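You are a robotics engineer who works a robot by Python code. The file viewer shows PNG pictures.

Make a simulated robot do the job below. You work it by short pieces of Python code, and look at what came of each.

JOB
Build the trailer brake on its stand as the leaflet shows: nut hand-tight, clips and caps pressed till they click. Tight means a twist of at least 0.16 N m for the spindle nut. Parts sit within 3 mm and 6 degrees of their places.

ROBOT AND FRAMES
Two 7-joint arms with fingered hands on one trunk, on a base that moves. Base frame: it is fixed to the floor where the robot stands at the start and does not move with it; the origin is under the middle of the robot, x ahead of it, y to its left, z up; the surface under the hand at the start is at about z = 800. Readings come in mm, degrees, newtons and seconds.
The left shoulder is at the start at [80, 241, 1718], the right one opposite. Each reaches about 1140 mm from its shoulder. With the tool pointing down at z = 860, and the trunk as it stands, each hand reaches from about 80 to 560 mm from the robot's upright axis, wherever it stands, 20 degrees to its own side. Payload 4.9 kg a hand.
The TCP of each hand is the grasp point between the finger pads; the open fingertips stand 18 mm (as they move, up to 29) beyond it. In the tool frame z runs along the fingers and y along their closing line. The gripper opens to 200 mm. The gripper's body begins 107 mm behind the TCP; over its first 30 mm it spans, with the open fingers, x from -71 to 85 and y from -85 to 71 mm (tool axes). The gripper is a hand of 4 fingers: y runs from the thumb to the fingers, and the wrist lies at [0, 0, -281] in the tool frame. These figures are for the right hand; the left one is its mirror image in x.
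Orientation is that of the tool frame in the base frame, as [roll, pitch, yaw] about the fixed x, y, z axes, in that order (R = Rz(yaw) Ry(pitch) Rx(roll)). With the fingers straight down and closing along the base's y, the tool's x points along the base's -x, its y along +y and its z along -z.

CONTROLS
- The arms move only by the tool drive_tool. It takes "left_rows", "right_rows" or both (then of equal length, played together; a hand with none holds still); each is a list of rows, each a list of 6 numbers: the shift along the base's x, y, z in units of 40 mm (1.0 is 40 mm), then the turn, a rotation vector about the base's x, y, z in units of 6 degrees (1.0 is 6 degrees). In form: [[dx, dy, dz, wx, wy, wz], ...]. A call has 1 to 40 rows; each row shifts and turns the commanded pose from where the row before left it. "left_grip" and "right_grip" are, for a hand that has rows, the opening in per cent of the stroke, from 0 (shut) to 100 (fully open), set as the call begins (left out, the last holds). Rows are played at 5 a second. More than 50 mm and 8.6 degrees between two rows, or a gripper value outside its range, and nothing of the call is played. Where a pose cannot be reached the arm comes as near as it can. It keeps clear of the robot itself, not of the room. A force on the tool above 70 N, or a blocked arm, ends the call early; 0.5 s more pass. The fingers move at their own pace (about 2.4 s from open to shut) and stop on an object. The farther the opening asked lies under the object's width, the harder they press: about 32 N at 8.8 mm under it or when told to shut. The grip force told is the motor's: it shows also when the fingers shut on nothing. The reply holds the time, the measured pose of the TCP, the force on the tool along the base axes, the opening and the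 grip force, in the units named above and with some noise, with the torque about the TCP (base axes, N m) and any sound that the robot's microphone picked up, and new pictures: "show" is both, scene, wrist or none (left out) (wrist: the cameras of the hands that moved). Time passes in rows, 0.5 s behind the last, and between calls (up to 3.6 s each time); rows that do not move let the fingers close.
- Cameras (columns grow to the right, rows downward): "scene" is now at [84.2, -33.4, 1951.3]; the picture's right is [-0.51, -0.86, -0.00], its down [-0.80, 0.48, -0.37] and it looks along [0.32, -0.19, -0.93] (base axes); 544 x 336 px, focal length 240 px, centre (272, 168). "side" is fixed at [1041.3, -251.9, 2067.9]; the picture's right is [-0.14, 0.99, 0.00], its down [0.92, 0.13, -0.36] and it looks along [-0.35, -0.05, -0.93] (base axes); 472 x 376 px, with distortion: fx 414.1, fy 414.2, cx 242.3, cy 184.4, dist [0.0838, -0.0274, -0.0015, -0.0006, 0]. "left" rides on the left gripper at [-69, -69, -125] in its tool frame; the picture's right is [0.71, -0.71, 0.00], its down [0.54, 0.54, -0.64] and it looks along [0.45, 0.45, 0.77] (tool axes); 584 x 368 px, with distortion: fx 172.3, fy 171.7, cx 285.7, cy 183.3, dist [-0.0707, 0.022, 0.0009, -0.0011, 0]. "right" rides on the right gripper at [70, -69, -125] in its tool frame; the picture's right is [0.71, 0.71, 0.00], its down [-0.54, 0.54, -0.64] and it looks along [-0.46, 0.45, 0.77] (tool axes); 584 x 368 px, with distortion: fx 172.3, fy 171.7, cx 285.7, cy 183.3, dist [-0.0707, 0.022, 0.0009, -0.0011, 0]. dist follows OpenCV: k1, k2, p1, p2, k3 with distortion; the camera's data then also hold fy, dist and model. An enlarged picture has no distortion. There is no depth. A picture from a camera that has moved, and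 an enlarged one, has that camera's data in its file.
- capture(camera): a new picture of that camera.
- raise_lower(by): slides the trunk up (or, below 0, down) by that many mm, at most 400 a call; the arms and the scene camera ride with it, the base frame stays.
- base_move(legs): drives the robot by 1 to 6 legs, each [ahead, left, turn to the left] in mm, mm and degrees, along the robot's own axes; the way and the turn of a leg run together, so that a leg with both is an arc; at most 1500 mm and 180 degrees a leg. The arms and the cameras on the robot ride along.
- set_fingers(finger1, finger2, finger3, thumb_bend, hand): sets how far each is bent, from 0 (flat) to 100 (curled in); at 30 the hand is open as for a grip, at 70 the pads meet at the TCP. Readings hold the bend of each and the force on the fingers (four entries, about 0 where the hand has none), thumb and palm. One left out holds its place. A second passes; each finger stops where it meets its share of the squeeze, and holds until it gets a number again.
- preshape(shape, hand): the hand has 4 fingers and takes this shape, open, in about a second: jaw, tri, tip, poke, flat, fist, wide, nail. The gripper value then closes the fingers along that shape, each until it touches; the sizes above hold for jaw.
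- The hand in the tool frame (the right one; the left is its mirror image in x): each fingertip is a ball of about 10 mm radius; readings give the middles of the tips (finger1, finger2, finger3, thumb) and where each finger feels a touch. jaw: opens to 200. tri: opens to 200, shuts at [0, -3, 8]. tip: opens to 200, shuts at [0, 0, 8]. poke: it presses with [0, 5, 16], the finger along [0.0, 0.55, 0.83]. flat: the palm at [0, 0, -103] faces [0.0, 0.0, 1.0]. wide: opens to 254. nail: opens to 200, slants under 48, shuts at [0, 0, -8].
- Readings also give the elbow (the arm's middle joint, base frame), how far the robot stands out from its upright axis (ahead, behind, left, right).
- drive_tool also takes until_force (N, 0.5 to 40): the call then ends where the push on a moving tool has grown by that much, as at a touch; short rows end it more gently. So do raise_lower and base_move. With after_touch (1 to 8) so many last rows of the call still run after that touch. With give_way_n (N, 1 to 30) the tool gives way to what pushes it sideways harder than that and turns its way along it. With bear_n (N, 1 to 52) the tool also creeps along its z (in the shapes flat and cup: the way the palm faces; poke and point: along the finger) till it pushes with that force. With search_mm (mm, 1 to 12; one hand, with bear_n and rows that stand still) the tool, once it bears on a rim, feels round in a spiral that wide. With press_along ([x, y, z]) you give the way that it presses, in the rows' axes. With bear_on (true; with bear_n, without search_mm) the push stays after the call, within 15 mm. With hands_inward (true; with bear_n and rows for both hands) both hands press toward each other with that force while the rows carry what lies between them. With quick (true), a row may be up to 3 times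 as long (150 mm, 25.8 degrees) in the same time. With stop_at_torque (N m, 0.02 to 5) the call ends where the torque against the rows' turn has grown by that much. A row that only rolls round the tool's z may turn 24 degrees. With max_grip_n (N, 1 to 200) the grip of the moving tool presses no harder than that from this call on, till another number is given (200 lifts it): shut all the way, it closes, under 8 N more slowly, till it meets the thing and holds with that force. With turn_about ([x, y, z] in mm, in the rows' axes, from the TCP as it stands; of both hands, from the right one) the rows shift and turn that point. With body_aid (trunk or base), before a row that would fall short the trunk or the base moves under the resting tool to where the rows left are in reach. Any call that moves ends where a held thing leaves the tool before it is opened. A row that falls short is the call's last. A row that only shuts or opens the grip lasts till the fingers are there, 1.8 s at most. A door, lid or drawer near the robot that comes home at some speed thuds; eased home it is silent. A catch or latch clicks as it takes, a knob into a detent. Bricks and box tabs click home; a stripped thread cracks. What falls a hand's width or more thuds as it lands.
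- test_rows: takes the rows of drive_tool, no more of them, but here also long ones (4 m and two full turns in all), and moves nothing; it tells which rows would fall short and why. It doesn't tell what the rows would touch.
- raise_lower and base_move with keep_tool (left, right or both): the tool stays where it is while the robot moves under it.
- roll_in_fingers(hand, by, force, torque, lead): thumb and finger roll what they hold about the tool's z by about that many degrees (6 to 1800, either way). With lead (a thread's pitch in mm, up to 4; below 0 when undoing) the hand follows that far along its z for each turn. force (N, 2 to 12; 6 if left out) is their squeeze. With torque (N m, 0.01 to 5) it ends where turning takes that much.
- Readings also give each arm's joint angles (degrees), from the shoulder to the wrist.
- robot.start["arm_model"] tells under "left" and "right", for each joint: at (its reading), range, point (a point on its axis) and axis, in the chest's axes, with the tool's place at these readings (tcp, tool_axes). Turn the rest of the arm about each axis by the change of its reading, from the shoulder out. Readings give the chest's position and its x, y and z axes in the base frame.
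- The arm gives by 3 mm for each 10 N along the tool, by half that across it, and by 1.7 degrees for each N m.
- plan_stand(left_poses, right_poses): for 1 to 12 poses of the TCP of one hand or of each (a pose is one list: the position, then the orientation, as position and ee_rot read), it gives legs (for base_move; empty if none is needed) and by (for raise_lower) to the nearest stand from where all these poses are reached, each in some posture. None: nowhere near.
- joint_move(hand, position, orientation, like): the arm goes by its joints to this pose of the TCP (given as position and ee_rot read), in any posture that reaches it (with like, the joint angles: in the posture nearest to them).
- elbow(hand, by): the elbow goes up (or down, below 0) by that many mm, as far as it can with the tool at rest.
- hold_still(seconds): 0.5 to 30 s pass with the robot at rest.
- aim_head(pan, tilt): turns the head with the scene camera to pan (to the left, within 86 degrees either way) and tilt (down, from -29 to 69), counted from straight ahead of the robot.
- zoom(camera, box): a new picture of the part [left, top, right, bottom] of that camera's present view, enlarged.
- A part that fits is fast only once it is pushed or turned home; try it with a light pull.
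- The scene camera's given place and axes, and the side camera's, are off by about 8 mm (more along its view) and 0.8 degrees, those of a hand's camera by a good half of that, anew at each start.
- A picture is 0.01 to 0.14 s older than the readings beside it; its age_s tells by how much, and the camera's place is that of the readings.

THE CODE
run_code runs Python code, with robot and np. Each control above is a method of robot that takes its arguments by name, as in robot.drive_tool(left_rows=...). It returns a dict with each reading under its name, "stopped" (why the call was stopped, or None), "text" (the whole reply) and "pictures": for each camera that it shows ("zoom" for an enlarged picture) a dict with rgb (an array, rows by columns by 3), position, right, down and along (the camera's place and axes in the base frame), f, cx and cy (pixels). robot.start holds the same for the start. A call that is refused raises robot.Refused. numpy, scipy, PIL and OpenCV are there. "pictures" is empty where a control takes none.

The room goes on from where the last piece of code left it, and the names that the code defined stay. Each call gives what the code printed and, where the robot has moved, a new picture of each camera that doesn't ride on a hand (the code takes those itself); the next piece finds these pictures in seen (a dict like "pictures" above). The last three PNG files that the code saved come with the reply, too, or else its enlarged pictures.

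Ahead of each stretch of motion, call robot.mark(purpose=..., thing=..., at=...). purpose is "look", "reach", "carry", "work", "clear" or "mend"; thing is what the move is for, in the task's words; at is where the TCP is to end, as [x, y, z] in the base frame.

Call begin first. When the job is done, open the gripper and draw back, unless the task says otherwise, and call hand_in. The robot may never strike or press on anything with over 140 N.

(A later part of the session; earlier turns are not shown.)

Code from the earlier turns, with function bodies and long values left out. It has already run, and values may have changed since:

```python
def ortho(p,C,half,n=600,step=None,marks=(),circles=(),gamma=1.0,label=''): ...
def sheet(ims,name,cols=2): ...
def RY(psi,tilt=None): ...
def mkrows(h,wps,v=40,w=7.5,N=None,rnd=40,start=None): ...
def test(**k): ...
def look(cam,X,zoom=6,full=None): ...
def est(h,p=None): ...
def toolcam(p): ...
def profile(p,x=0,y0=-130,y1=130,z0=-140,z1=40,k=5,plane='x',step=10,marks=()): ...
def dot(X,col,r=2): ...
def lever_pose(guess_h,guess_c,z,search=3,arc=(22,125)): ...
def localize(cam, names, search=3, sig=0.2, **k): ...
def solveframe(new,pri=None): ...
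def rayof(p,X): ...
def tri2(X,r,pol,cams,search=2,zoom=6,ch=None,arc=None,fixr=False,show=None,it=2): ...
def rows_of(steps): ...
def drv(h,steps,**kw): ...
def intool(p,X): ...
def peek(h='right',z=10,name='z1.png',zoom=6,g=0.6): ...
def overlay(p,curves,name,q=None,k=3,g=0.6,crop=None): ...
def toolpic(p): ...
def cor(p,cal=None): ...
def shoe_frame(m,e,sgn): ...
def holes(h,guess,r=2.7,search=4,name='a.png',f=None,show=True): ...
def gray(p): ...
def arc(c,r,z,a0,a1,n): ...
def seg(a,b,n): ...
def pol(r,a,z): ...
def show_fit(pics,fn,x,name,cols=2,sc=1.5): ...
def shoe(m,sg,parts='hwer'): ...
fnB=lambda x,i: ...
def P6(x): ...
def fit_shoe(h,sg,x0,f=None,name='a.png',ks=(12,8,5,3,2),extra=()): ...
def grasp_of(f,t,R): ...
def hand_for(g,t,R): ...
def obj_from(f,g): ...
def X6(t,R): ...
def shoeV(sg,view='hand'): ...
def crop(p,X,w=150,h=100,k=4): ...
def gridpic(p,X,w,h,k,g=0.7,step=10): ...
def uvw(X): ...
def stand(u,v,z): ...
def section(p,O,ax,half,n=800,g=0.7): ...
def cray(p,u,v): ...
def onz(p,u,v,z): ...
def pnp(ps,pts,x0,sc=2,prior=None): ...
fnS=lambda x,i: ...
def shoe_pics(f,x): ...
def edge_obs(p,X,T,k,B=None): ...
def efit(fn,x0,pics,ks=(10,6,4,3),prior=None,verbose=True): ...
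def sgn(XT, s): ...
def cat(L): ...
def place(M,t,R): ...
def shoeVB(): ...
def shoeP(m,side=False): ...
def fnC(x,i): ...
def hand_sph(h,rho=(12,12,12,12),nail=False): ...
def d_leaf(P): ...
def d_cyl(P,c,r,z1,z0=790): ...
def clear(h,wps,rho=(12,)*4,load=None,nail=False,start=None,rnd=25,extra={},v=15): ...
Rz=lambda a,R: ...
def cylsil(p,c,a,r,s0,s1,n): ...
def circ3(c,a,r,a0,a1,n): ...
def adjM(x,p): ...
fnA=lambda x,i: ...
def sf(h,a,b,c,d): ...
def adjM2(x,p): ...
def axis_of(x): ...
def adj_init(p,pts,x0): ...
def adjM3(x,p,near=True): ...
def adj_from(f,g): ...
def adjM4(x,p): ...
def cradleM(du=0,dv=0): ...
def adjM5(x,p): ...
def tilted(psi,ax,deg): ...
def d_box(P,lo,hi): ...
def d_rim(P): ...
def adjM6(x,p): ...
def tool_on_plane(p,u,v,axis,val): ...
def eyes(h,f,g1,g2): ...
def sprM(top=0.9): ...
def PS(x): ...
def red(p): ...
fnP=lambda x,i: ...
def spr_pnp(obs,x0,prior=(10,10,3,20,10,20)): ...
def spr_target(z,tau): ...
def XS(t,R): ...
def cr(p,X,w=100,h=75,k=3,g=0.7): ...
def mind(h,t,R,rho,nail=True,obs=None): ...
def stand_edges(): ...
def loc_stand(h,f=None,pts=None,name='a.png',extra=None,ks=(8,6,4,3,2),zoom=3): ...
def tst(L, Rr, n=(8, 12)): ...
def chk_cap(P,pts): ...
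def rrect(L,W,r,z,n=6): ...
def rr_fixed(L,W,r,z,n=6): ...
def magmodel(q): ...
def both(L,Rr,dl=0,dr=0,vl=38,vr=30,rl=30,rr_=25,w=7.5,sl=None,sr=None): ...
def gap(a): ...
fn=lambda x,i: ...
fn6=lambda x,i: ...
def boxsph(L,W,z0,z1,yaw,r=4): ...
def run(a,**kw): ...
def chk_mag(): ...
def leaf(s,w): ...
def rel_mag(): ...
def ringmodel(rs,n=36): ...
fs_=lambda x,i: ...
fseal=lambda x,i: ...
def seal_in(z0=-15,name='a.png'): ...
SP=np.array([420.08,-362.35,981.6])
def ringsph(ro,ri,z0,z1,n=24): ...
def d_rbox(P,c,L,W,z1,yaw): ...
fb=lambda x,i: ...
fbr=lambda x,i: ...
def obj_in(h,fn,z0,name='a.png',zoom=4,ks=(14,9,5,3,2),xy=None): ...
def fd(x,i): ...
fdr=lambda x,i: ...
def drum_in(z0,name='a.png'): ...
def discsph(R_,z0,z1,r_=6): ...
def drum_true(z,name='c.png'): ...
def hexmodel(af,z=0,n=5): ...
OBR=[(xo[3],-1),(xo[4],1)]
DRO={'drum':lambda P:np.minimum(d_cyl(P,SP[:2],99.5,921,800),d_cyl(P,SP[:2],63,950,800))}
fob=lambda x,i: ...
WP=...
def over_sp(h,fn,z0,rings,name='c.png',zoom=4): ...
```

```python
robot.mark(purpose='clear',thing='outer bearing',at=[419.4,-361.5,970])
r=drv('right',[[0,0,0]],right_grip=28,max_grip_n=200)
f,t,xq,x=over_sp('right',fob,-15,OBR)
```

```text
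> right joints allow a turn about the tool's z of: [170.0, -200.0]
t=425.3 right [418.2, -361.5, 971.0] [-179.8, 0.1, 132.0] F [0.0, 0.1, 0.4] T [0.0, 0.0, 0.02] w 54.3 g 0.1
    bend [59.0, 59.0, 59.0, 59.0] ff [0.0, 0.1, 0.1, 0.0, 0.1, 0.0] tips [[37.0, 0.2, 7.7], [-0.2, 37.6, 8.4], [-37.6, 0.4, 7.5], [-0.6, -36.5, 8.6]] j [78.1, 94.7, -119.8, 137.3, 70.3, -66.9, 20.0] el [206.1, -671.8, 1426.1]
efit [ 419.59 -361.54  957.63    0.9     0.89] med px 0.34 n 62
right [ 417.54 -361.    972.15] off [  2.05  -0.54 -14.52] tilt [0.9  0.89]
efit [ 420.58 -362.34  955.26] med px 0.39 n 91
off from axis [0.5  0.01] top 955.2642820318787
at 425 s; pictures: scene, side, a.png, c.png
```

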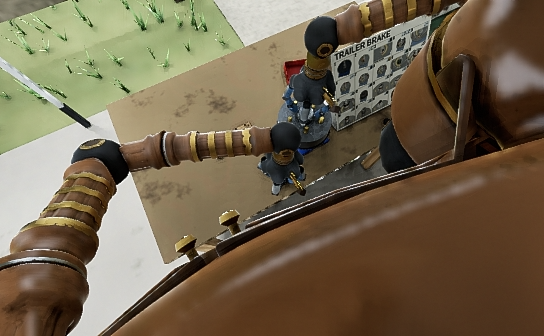

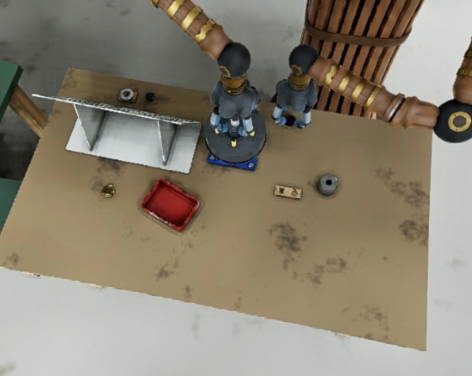

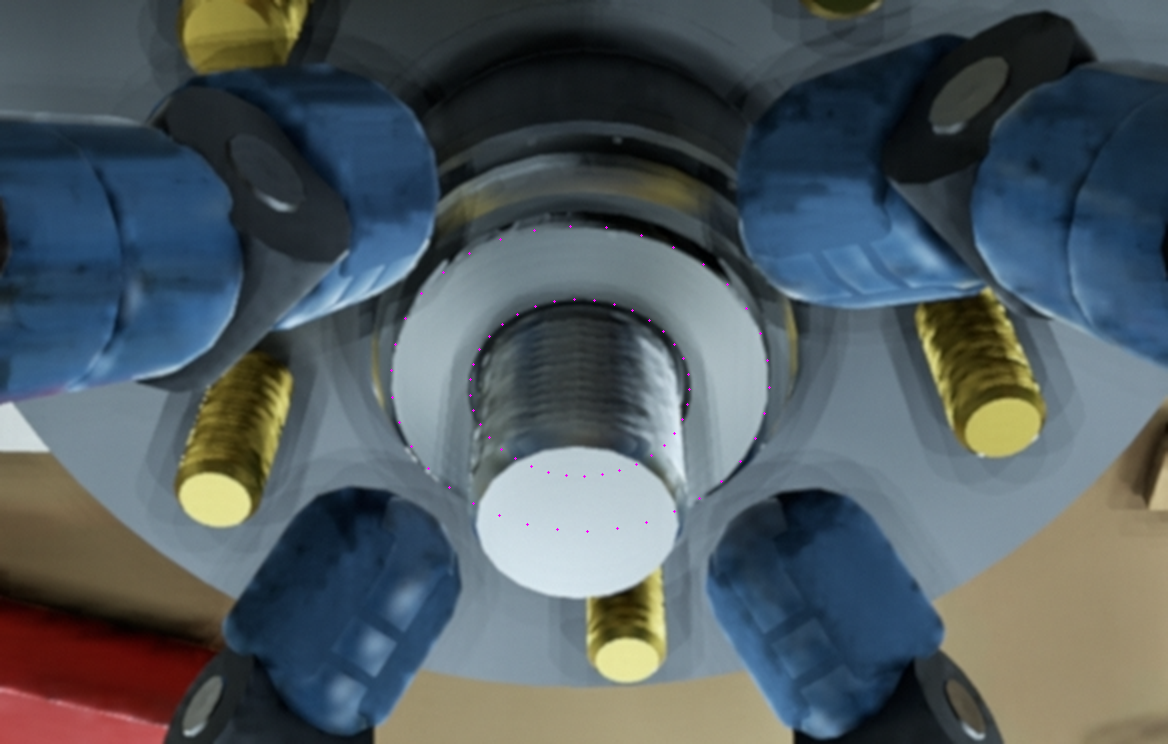

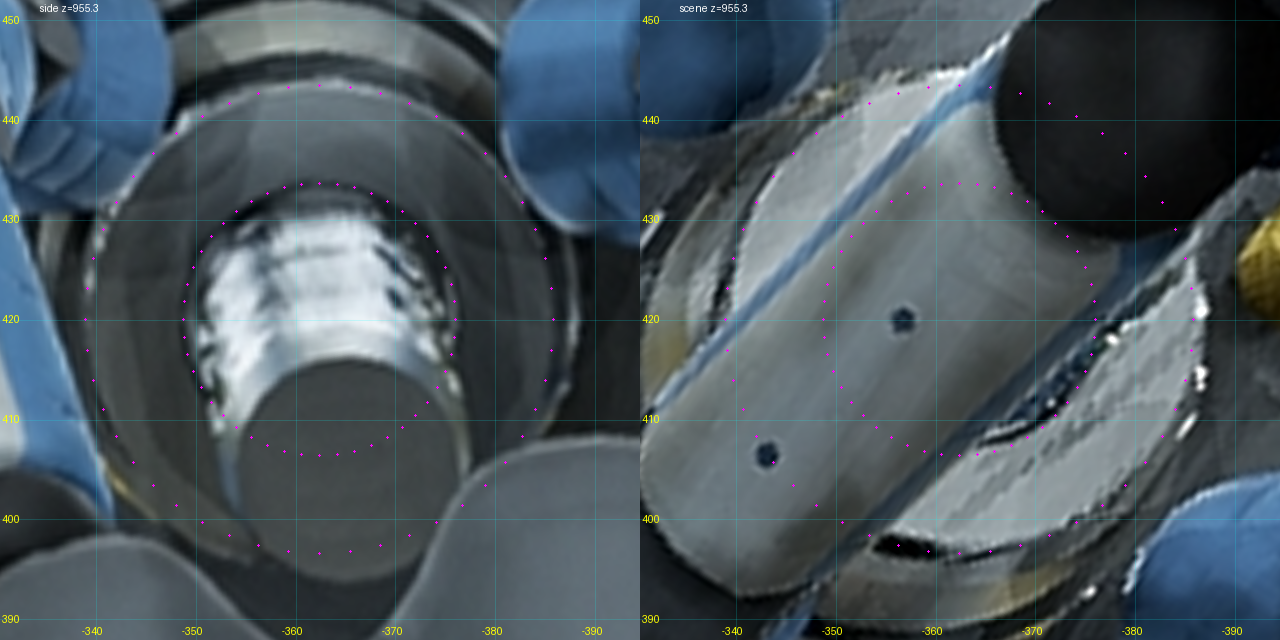

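```python
WS=np.array([288.5,-766.5,816.5])
b=look('side',WS,6); c=look('right',WS,6,f)
sheet([cr(b,WS,100,75,4),cr(c,WS,130,100,3),ortho(b,WS,45,700),ortho(c,WS,45,700)],'a.png')
WP=[([418,-362,1005],132),([400,-420,1025],132),([310,-640,990],132),([288.5,-766.5,920],132),([288.5,-766.5,845],132)]
clear('right',WP,rho=(40,)*4,extra=DRO); test(right=WP)
print(mind('right',np.array([288.5,-766.5,822]),RY(132),(40,)*4,nail=False))
```

```text
('hand', 'leaf') 36.3 tcp [ 288. -766.  845.] pt [ 0. 40.  8.]
('hand', 'spindle') 13.7 tcp [ 418. -361.  972.] pt [-40.   0.   8.]
('hand', 'shoes') 62.4 tcp [ 418. -361.  972.] pt [40.  0.  8.]
('hand', 'pins') 66.2 tcp [ 418. -361.  972.] pt [ 0. 40.  8.]
('hand', 'drum') 2.4 tcp [ 418. -361.  972.] pt [ 0. 40.  8.]
16 rows: every row is in reach
right fingertips at the last pose, as now bent (base frame): [[265.0, -739.0, 836.0], [318.0, -741.0, 836.0], [315.0, -795.0, 836.0], [262.0, -792.0, 835.0]]
{'leaf': 24.7, 'spindle': 322.8, 'shoes': 258.8, 'pins': 274.8}
at 425 s; pictures: scene, side, a.png
```

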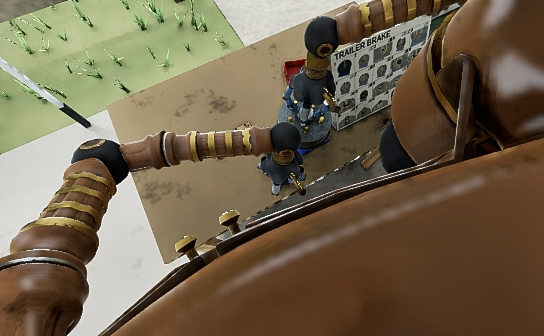

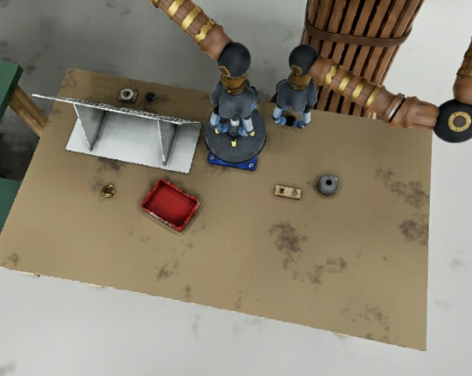

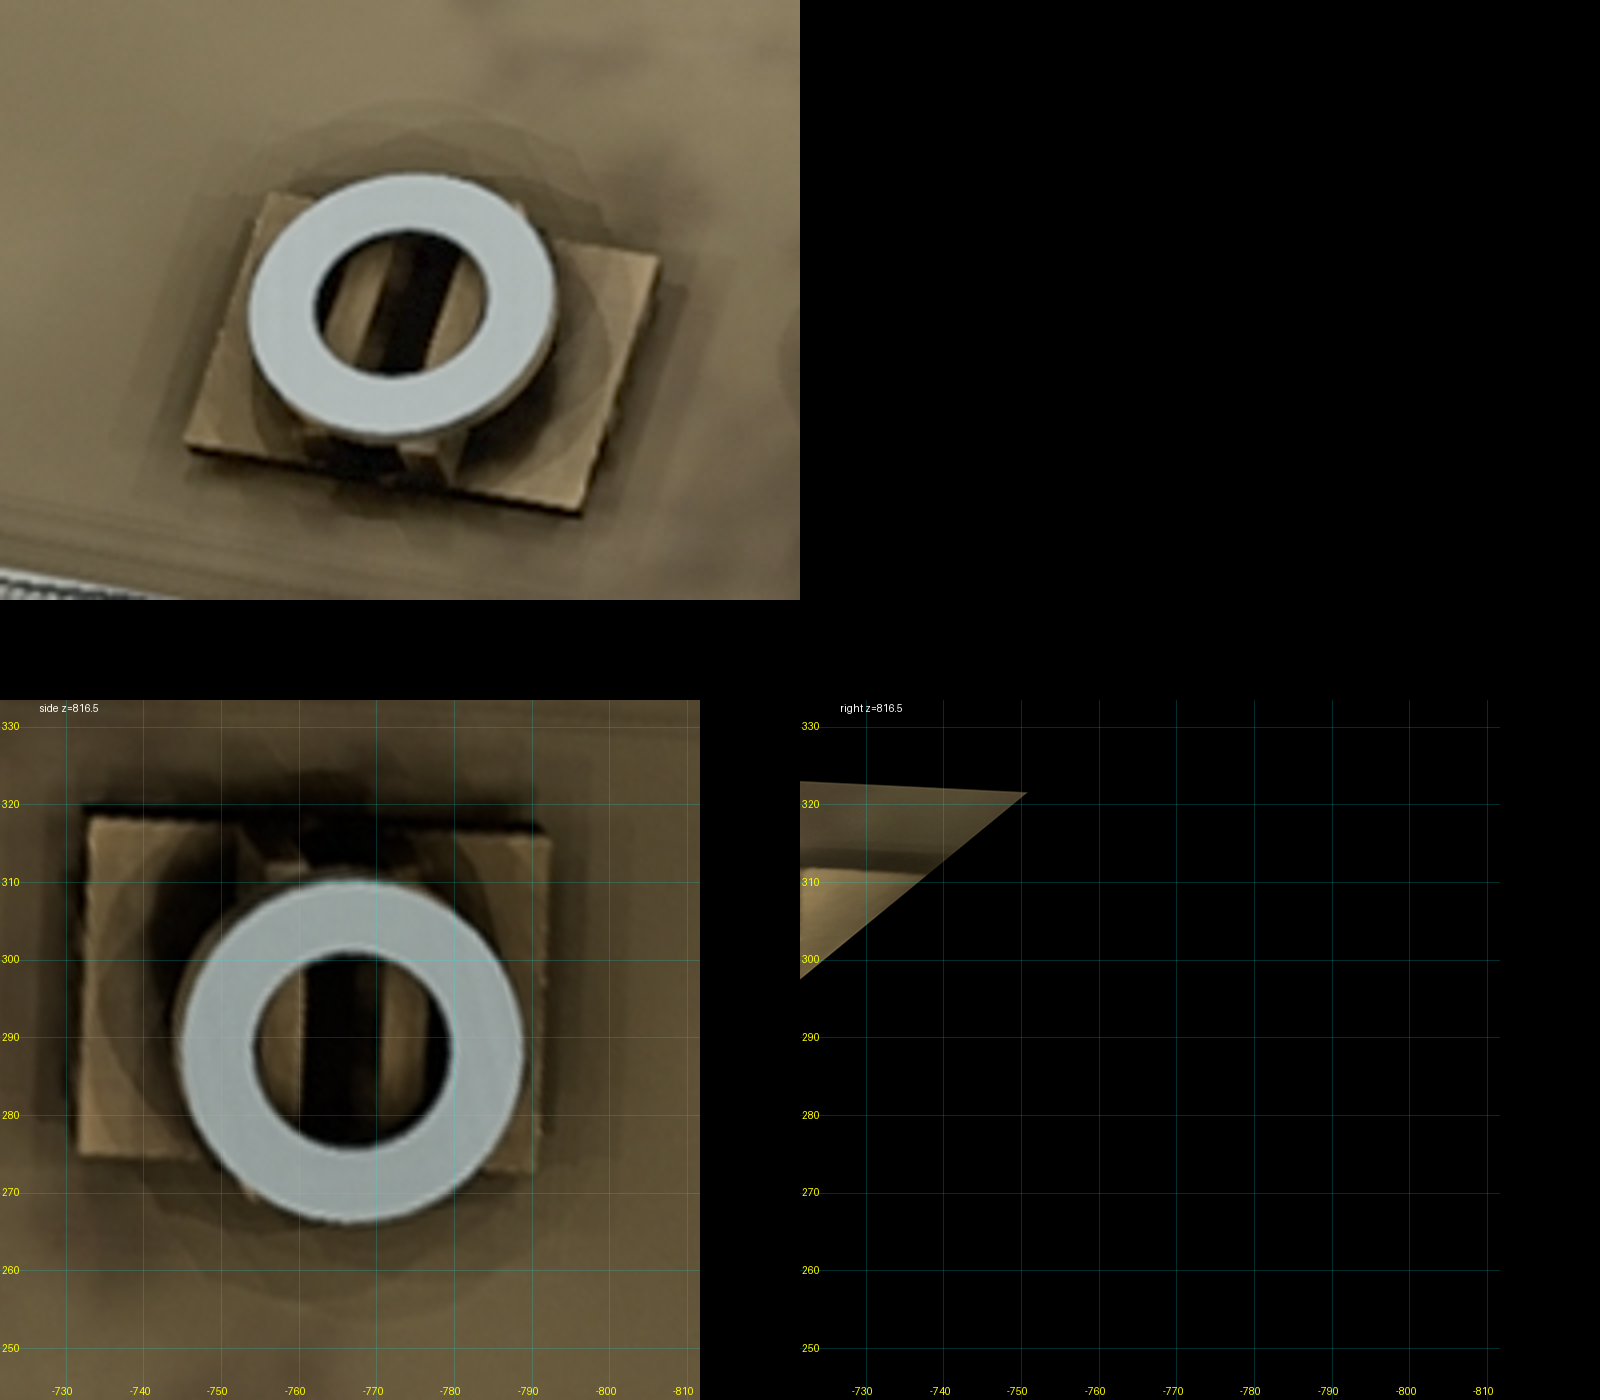

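```python
xw=efit(fb,[288.4,-766.8,816.5,22,12.8],[b],ks=(5,3,2),prior=[3,3,0.01,2,2]); WS=xw[:3].copy(); WSR=[(xw[3],-1),(xw[4],1)]
robot.mark(purpose='reach',thing='washer',at=[288.4,-766.8,822.5])
WP=[([418,-362,1005],132),([400,-420,1025],132),([310,-640,990],133),([WS[0],WS[1],920],133),([WS[0],WS[1],843],133)]
r=run(dict(right_rows=mkrows('right',WP,v=36,rnd=22,start=est('right'))),right_grip=28)
fw=lambda x,i:place(ringmodel(WSR),*P6(list(x)+[0]))
f,t,xq=obj_in('right',fw,-26)
b=look('side',[420,-362,955],6); c=look('scene',[420,-362,955],6)
g=lambda x,i:place(ringmodel(OBR),*P6(list(x)+[0]))
x=efit(g,[420,-362.3,956,0,0],[b,c],ks=(6,4,2),prior=[3,3,3,2,2]); T=np.array([SP[0],SP[1],x[2]])
sheet([ortho(p_,T,32,640,circles=[(T,q[0]) for q in OBR]) for p_ in (b,c)],'c.png')
```

```text
efit [ 288.39 -766.75  816.5    22.05   12.68] med px 0.06 n 77
  > right joints allow a turn about the tool's z of: [220.0, -120.0]
t=429.3 right [288.9, -766.1, 843.3] [179.9, -0.1, 133.3] F [0.5, 0.8, -0.4] T [0.03, 0.01, 0.01] w 54.3 g 0.0
    bend [59.0, 59.0, 59.0, 59.0] ff [0.1, 0.0, 0.0, 0.0, 0.0, 0.0] tips [[38.0, -0.2, 7.7], [-0.2, 37.6, 8.4], [-37.6, 0.4, 7.5], [-0.6, -36.5, 8.6]] j [104.2, 93.2, -133.8, 96.6, 88.2, -46.2, -51.5] el [-3.2, -681.3, 1409.0]
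efit [ 288.17 -766.39  815.47   -0.15    0.16] med px 0.12 n 76
right [ 287.59 -764.87  842.22] off [  0.58  -1.52 -26.74] tilt [-0.15  0.16]
efit [ 420.56 -362.4   955.81   -1.37    1.42] med px 0.31 n 114
at 429 s; pictures: scene, side, a.png, c.png
```

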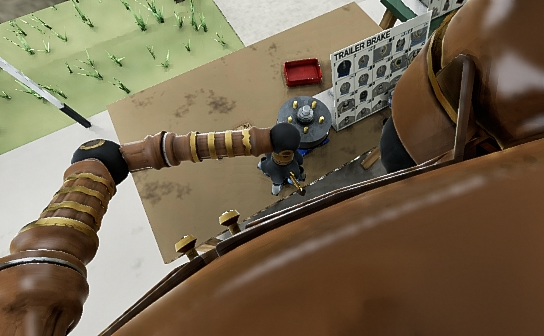

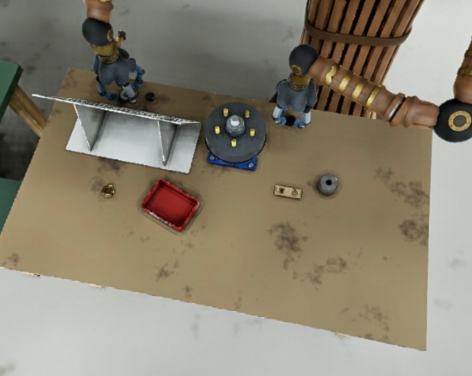

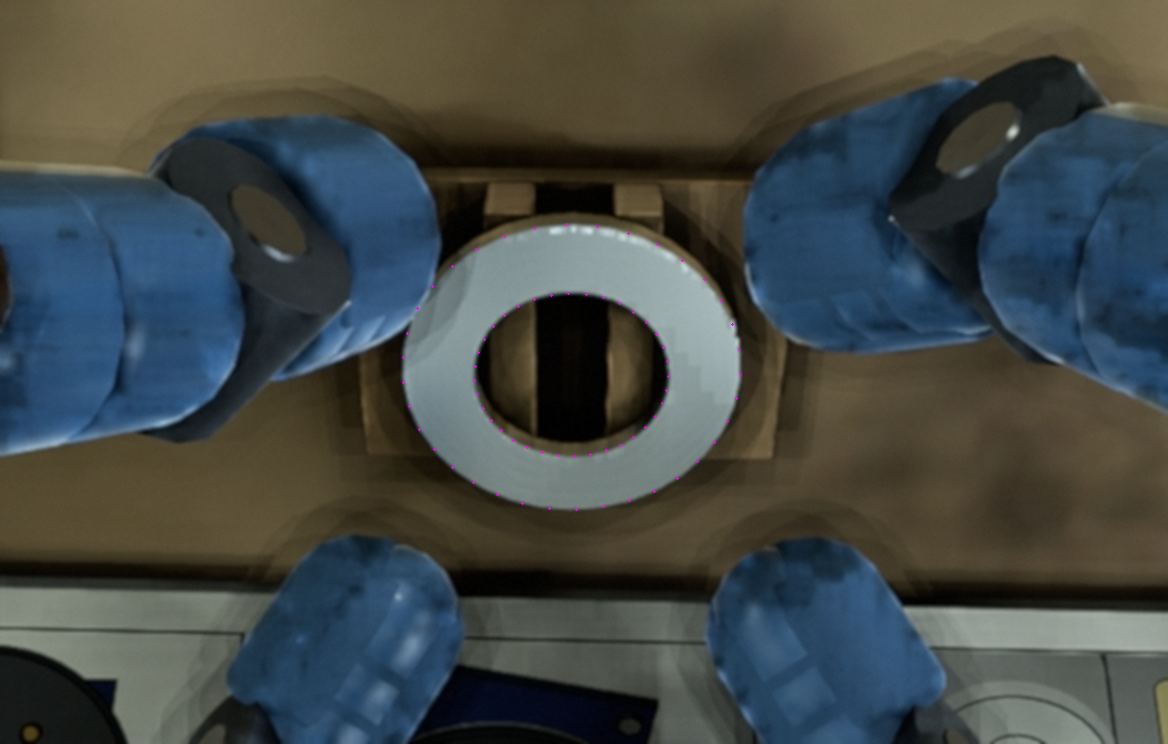

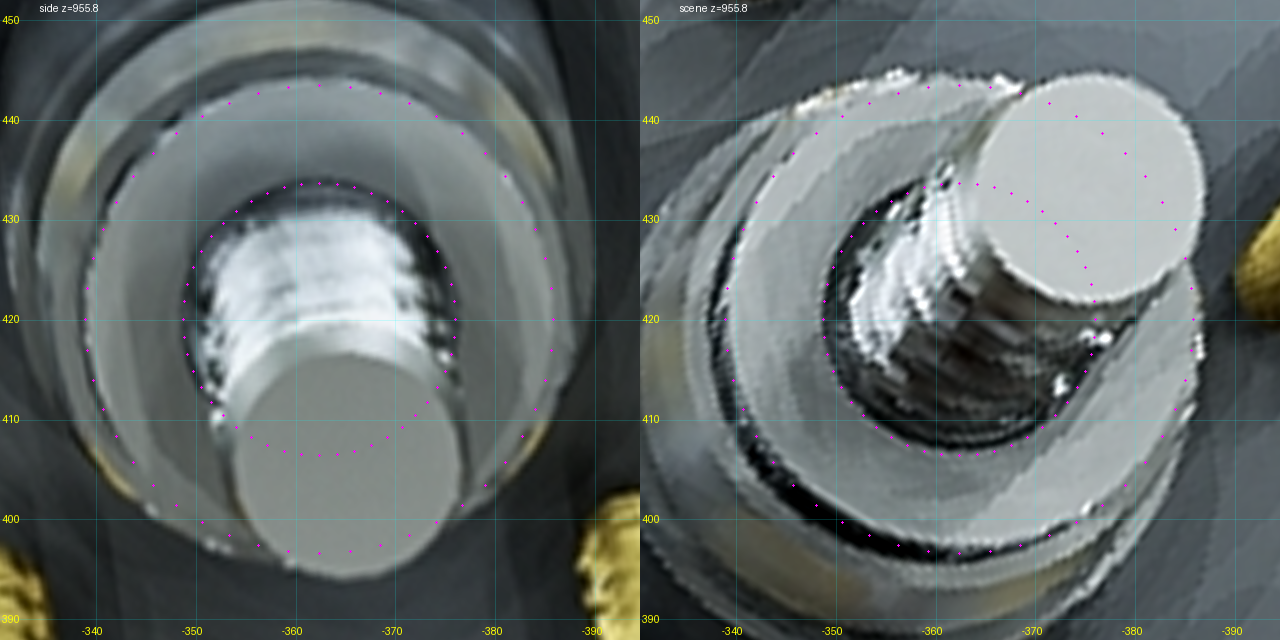

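```python
import inspect
robot.mark(purpose='reach',thing='washer',at=[288.6,-766.6,823])
r=drv('right',[[0.4,-1.0,-7],[0.2,-0.5,-7],[0,0,-3.5],[0,0,-1.5]],until_force=4)
f,t,xq=obj_in('right',fw,-7.5)
```

```text
> right joints allow a turn about the tool's z of: [220.0, -120.0]
t=430.6 right [289.5, -769.6, 822.9] [179.9, -0.1, 133.2] F [-0.5, 0.2, 0.4] T [0.0, -0.02, -0.04] w 54.5 g 0.1
    bend [59.0, 59.0, 59.0, 59.0] ff [0.1, 0.0, 0.8, 0.1, 0.1, 0.0] tips [[38.0, -0.2, 7.7], [-0.2, 37.6, 8.4], [-37.6, 0.4, 7.5], [-0.6, -36.5, 8.6]] j [103.7, 91.2, -134.3, 94.5, 87.3, -45.7, -51.8] el [3.9, -683.2, 1394.1]
right_touch: [-, -, [-36.3, -5.7, 19.9], -]
efit [ 289.46 -767.45  815.64   -0.01    0.05] med px 0.13 n 77
right [ 289.62 -767.91  823.86] off [-0.15  0.46 -8.22] tilt [-0.01  0.05]
at 431 s; pictures: scene, side, a.png
```

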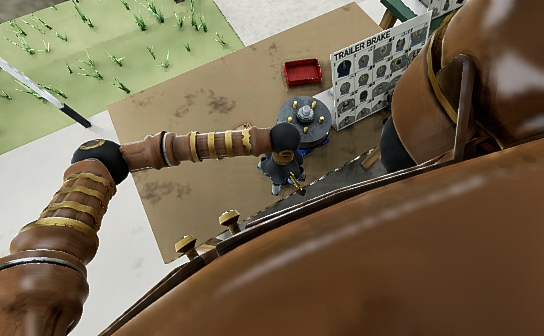

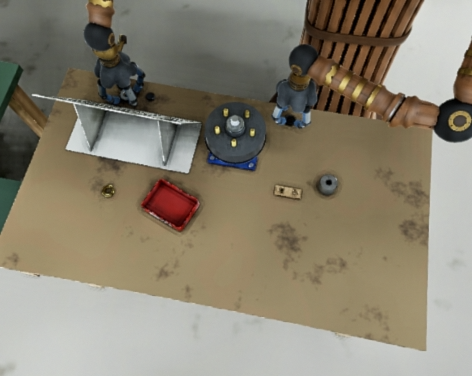

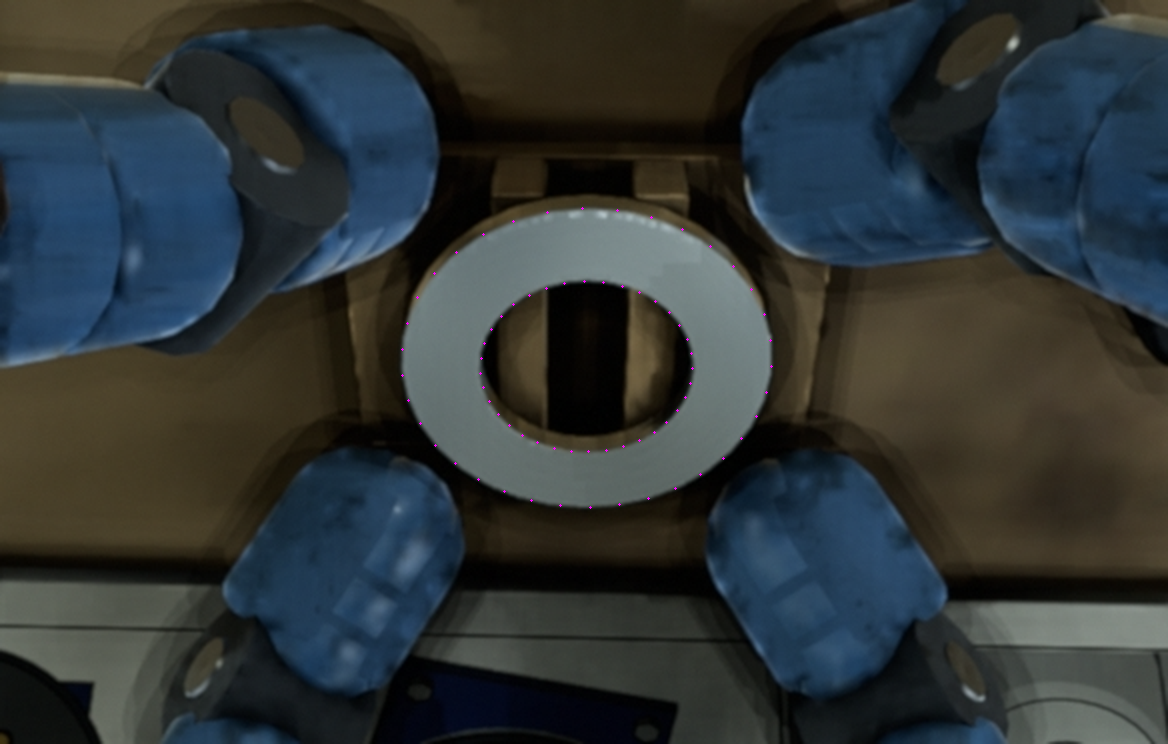

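```python
robot.mark(purpose='carry',thing='washer',at=[420,-362,990])
r=drv('right',[[0,0,0]]*5,right_grip=0,max_grip_n=5)
f,t,xq=obj_in('right',fw,-8)
```

```text
> right joints allow a turn about the tool's z of: [220.0, -120.0]
t=431.9 right [289.8, -769.2, 822.7] [180.0, -0.1, 133.2] F [0.2, -0.1, 1.4] T [0.0, 0.01, 0.0] w 42.6 g 5.1
    bend [62.0, 63.0, 63.0, 61.0] ff [5.1, 4.1, 5.2, 0.0, 3.3, 0.0] tips [[28.8, -1.0, 8.4], [0.0, 26.7, 6.2], [-27.8, -1.0, 7.7], [0.3, -31.3, 7.0]] j [103.3, 91.6, -134.8, 94.6, 87.6, -45.2, -51.6] el [4.8, -683.3, 1396.5]
right_touch: [[22.1, -0.8, 7.2], [-0.1, 19.0, 7.3], [-21.2, 0.0, 7.9], [-0.7, -23.8, 8.9]]
efit [ 287.3  -768.36  816.44    1.39   -0.72] med px 0.16 n 68
right [ 289.24 -767.75  824.16] off [-1.93 -0.61 -7.72] tilt [ 1.39 -0.72]
at 432 s; pictures: scene, side, a.png
```

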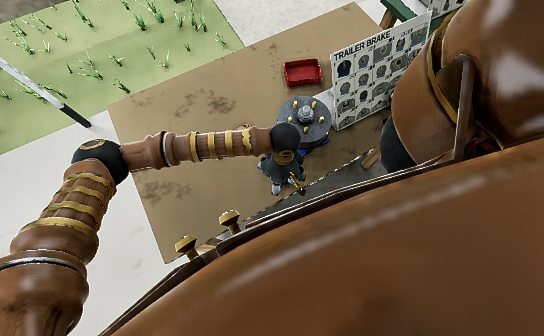

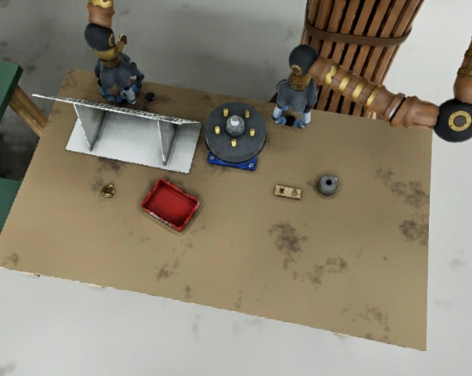

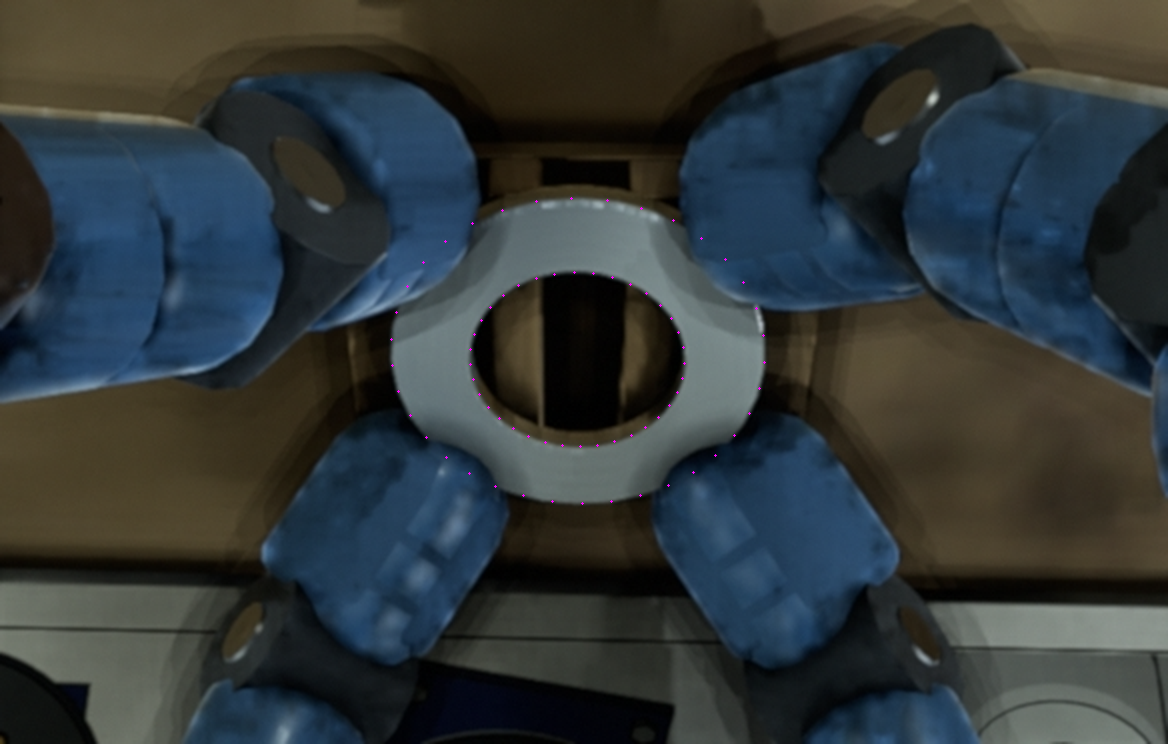

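```python
r=drv('right',[[0,0,3],[0,0,6],[0,0,8],[0,0,8]])
f,t,xq=obj_in('right',fw,-8)
WRING=ringsph(22,13,7,10)
wps=[((290,-766,925),133),((310,-640,995),133),((400,-420,1025),133),((SP[0]+1.9,SP[1]+0.6,1003),133)]
clear('right',wps,rho=(29,)*4,load=WRING,extra=DRO)
```

```text
> right joints allow a turn about the tool's z of: [220.0, -120.0]
t=433.1 right [288.3, -767.8, 848.8] [180.0, 0.0, 133.2] F [-0.4, -0.8, -0.2] T [0.01, -0.02, -0.02] w 42.7 g 5.1
    bend [62.0, 63.0, 63.0, 61.0] ff [5.0, 3.9, 5.2, 0.0, 3.2, 0.1] tips [[28.8, -1.0, 8.4], [0.0, 26.7, 6.2], [-27.8, -1.0, 7.7], [0.3, -31.3, 7.0]] j [104.4, 93.7, -133.4, 97.0, 88.4, -46.4, -51.4] el [-1.3, -681.5, 1413.6]
right_touch: [[22.4, -1.3, 8.3], [0.0, 19.2, 7.3], [-21.3, -0.1, 7.4], [0.1, -22.7, 7.2]]
efit [ 285.67 -767.42  840.88    1.06   -0.4 ] med px 0.19 n 67
right [ 287.72 -766.86  848.45] off [-2.04 -0.56 -7.57] tilt [ 1.06 -0.4 ]
('hand', 'leaf') 45.9 tcp [ 288. -767.  849.] pt [ 0. 29.  8.]
('hand', 'spindle') 8.4 tcp [ 417. -374. 1007.] pt [ 0. 29.  8.]
('hand', 'shoes') 95.3 tcp [ 422. -362. 1003.] pt [ 0. 29.  8.]
('hand', 'pins') 93.6 tcp [ 417. -374. 1007.] pt [-29.   0.   8.]
('hand', 'drum') 34.0 tcp [ 422. -362. 1003.] pt [29.  0.  8.]
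('load', 'leaf') 55.4 tcp [ 288. -767.  849.] pt [-12.  12.   8.]
('load', 'spindle') 8.6 tcp [ 422. -362. 1003.] pt [  9. -15.   8.]
('load', 'shoes') 103.8 tcp [ 380. -469. 1018.] pt [ 9. 15.  8.]
('load', 'pins') 99.3 tcp [ 417. -374. 1007.] pt [-12. -12.   8.]
('load', 'drum') 40.0 tcp [ 422. -362. 1003.] pt [18.  0.  8.]
at 433 s; pictures: scene, side, a.png
```

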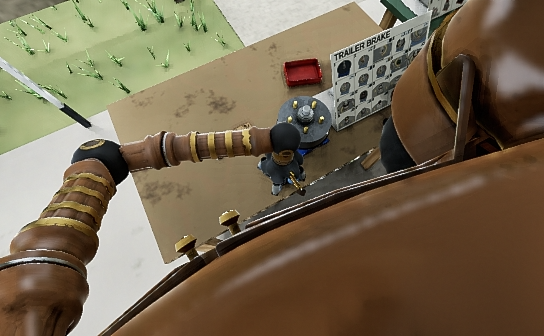

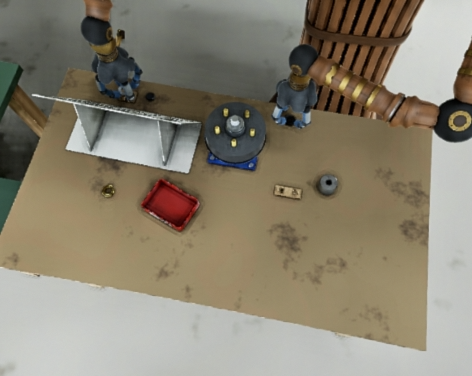

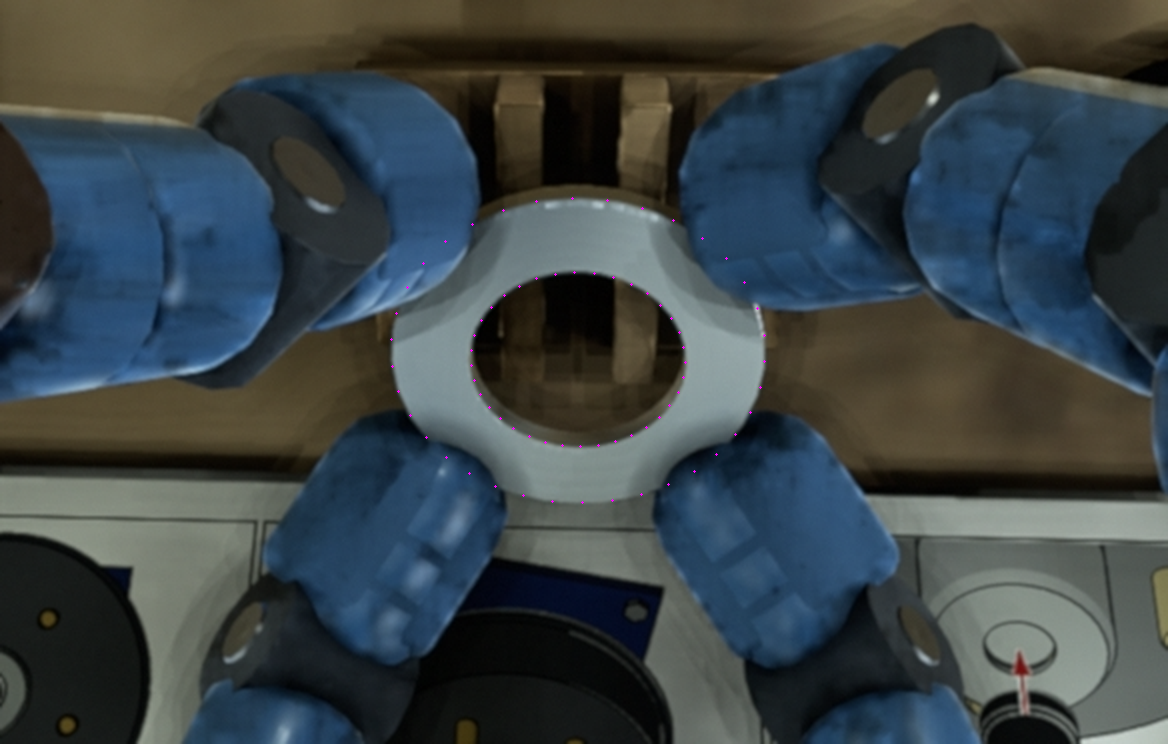

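```python
wps=[((290,-766,925),133),((310,-640,995),133),((400,-420,1025),133),((SP[0]+2.0,SP[1]+0.6,1018),133),((SP[0]+2.0,SP[1]+0.6,998),133)]
clear('right',wps,rho=(29,)*4,load=WRING,extra=DRO)
r=run(dict(right_rows=mkrows('right',wps,30,7.5,rnd=25,start=est('right'))))
f,t,xq,x=over_sp('right',fw,-7.6,WSR)
```

```text
('hand', 'leaf') 45.9 tcp [ 288. -767.  849.] pt [ 0. 29.  8.]
('hand', 'spindle') 5.5 tcp [ 422. -362.  998.] pt [  0. -29.   8.]
('hand', 'shoes') 90.9 tcp [ 422. -362.  998.] pt [ 0. 29.  8.]
('hand', 'pins') 90.3 tcp [ 422. -362.  998.] pt [  0. -29.   8.]
('hand', 'drum') 29.0 tcp [ 422. -362.  998.] pt [29.  0.  8.]
('load', 'leaf') 55.4 tcp [ 288. -767.  849.] pt [-12.  12.   8.]
('load', 'spindle') 3.8 tcp [ 422. -362.  998.] pt [  9. -15.   8.]
('load', 'shoes') 103.2 tcp [ 422. -362.  998.] pt [-5. 17.  8.]
('load', 'pins') 96.3 tcp [ 422. -362.  998.] pt [12. 12.  8.]
('load', 'drum') 35.0 tcp [ 422. -362.  998.] pt [18.  0.  8.]
  > right joints allow a turn about the tool's z of: [160.0, -200.0]
t=437.7 right [423.2, -361.4, 999.6] [180.0, -0.1, 133.2] F [0.0, -0.1, -0.3] T [0.01, 0.01, 0.0] w 41.8 g 4.9
    bend [62.0, 63.0, 63.0, 61.0] ff [4.8, 3.9, 5.0, 0.0, 2.6, 0.0] tips [[29.0, -0.8, 8.4], [0.5, 26.9, 7.6], [-28.0, 0.2, 8.2], [0.3, -31.3, 7.0]] j [75.3, 103.1, -120.3, 138.3, 75.6, -60.2, 20.1] el [225.3, -657.2, 1496.1]
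right_touch: [[22.0, -0.2, 8.0], [0.3, 20.4, 8.2], [-20.5, 0.3, 7.6], [-0.5, -23.1, 6.6]]
efit [ 420.8  -360.62  991.8     0.53    0.55] med px 0.25 n 70
right [ 422.86 -360.1   999.02] off [-2.06 -0.52 -7.22] tilt [0.53 0.55]
efit [ 421.18 -361.15  990.7 ] med px 0.60 n 100
off from axis [1.1 1.2] top 990.7026952451444
at 438 s; pictures: scene, side, a.png, c.png
```

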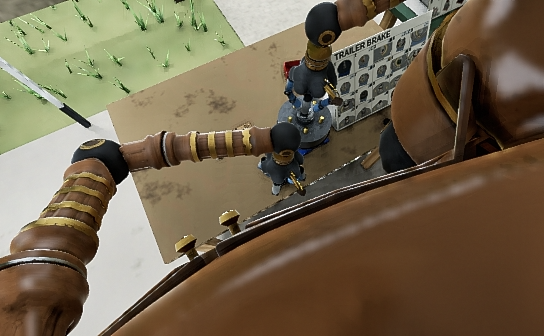

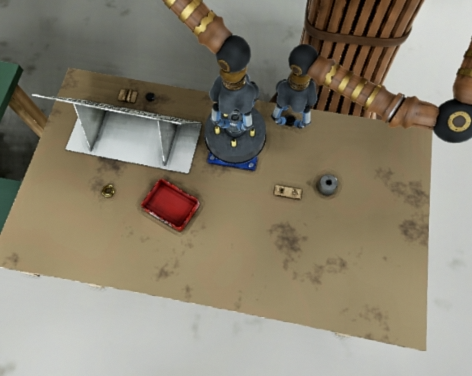

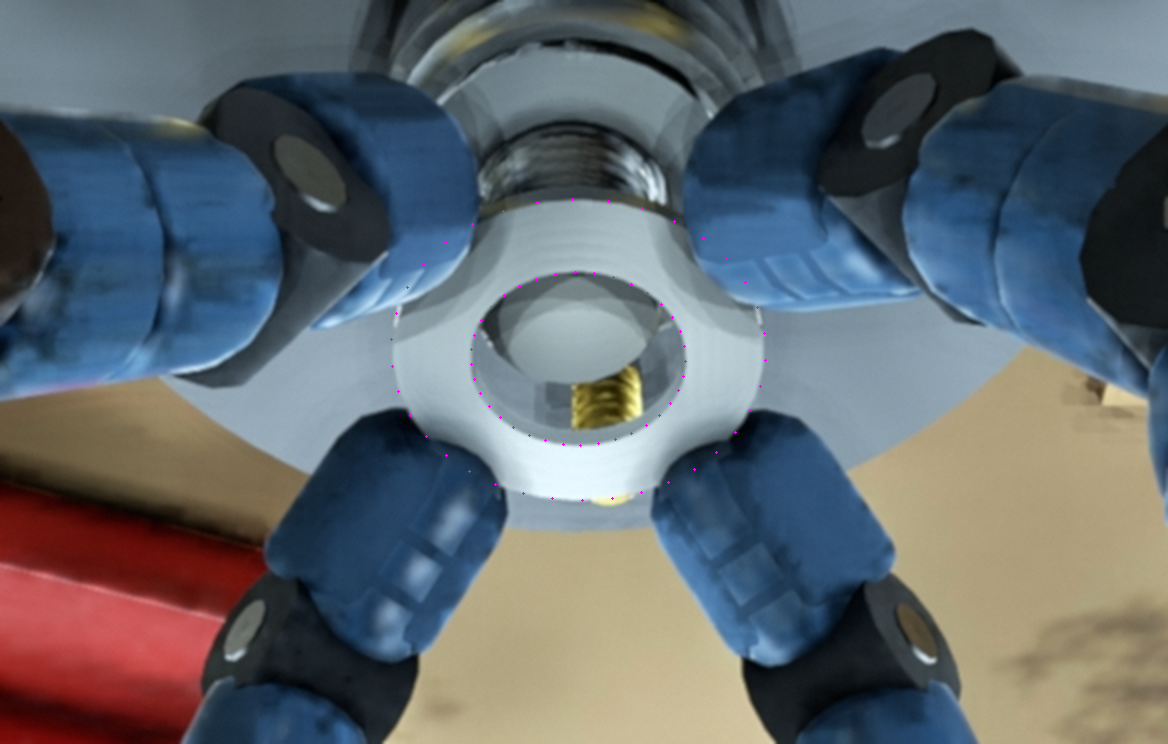

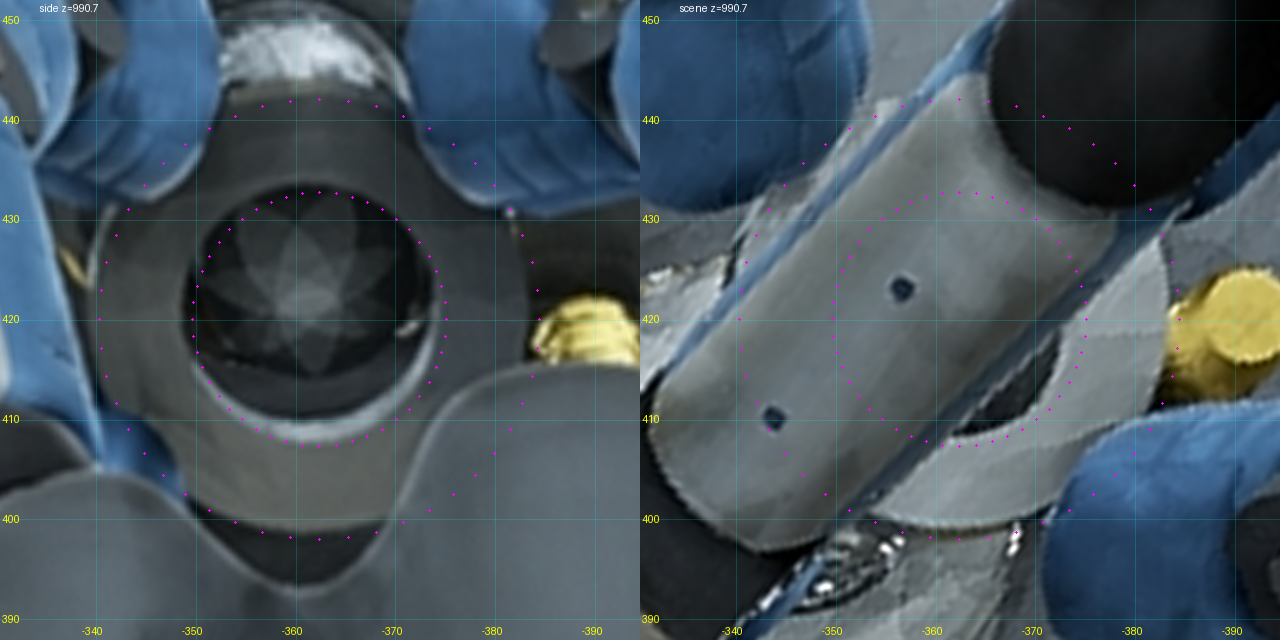

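```python
r=drv('right',[[-0.7,-0.9,-2.5],[-0.3,-0.45,-2.0]],until_force=3)
f,t,xq,x=over_sp('right',fw,-7.4,WSR)
```

```text
> right joints allow a turn about the tool's z of: [160.0, -190.0]
t=438.6 right [421.4, -363.7, 993.2] [180.0, -0.1, 133.3] F [0.8, -0.4, -0.1] T [0.02, -0.02, -0.01] w 42.7 g 4.7
    bend [62.0, 63.0, 63.0, 61.0] ff [5.3, 3.8, 5.0, 0.0, 2.2, 0.0] tips [[29.0, -0.8, 8.4], [0.5, 26.9, 7.6], [-27.0, 1.5, 7.9], [0.3, -31.3, 7.0]] j [75.4, 102.6, -120.9, 138.0, 74.8, -60.1, 19.9] el [224.7, -658.9, 1488.2]
right_touch: [[21.6, -0.3, 7.8], [0.5, 20.4, 7.8], [-20.8, 1.2, 8.9], [0.3, -23.0, 7.3]]
efit [ 420.69 -361.82  986.35    0.57   -0.44] med px 0.21 n 66
right [ 422.23 -361.45  994.07] off [-1.54 -0.37 -7.72] tilt [ 0.57 -0.44]
efit [ 420.59 -362.01  985.57] med px 0.48 n 104
off from axis [0.51 0.34] top 985.5737794334943
at 439 s; pictures: scene, side, a.png, c.png
```

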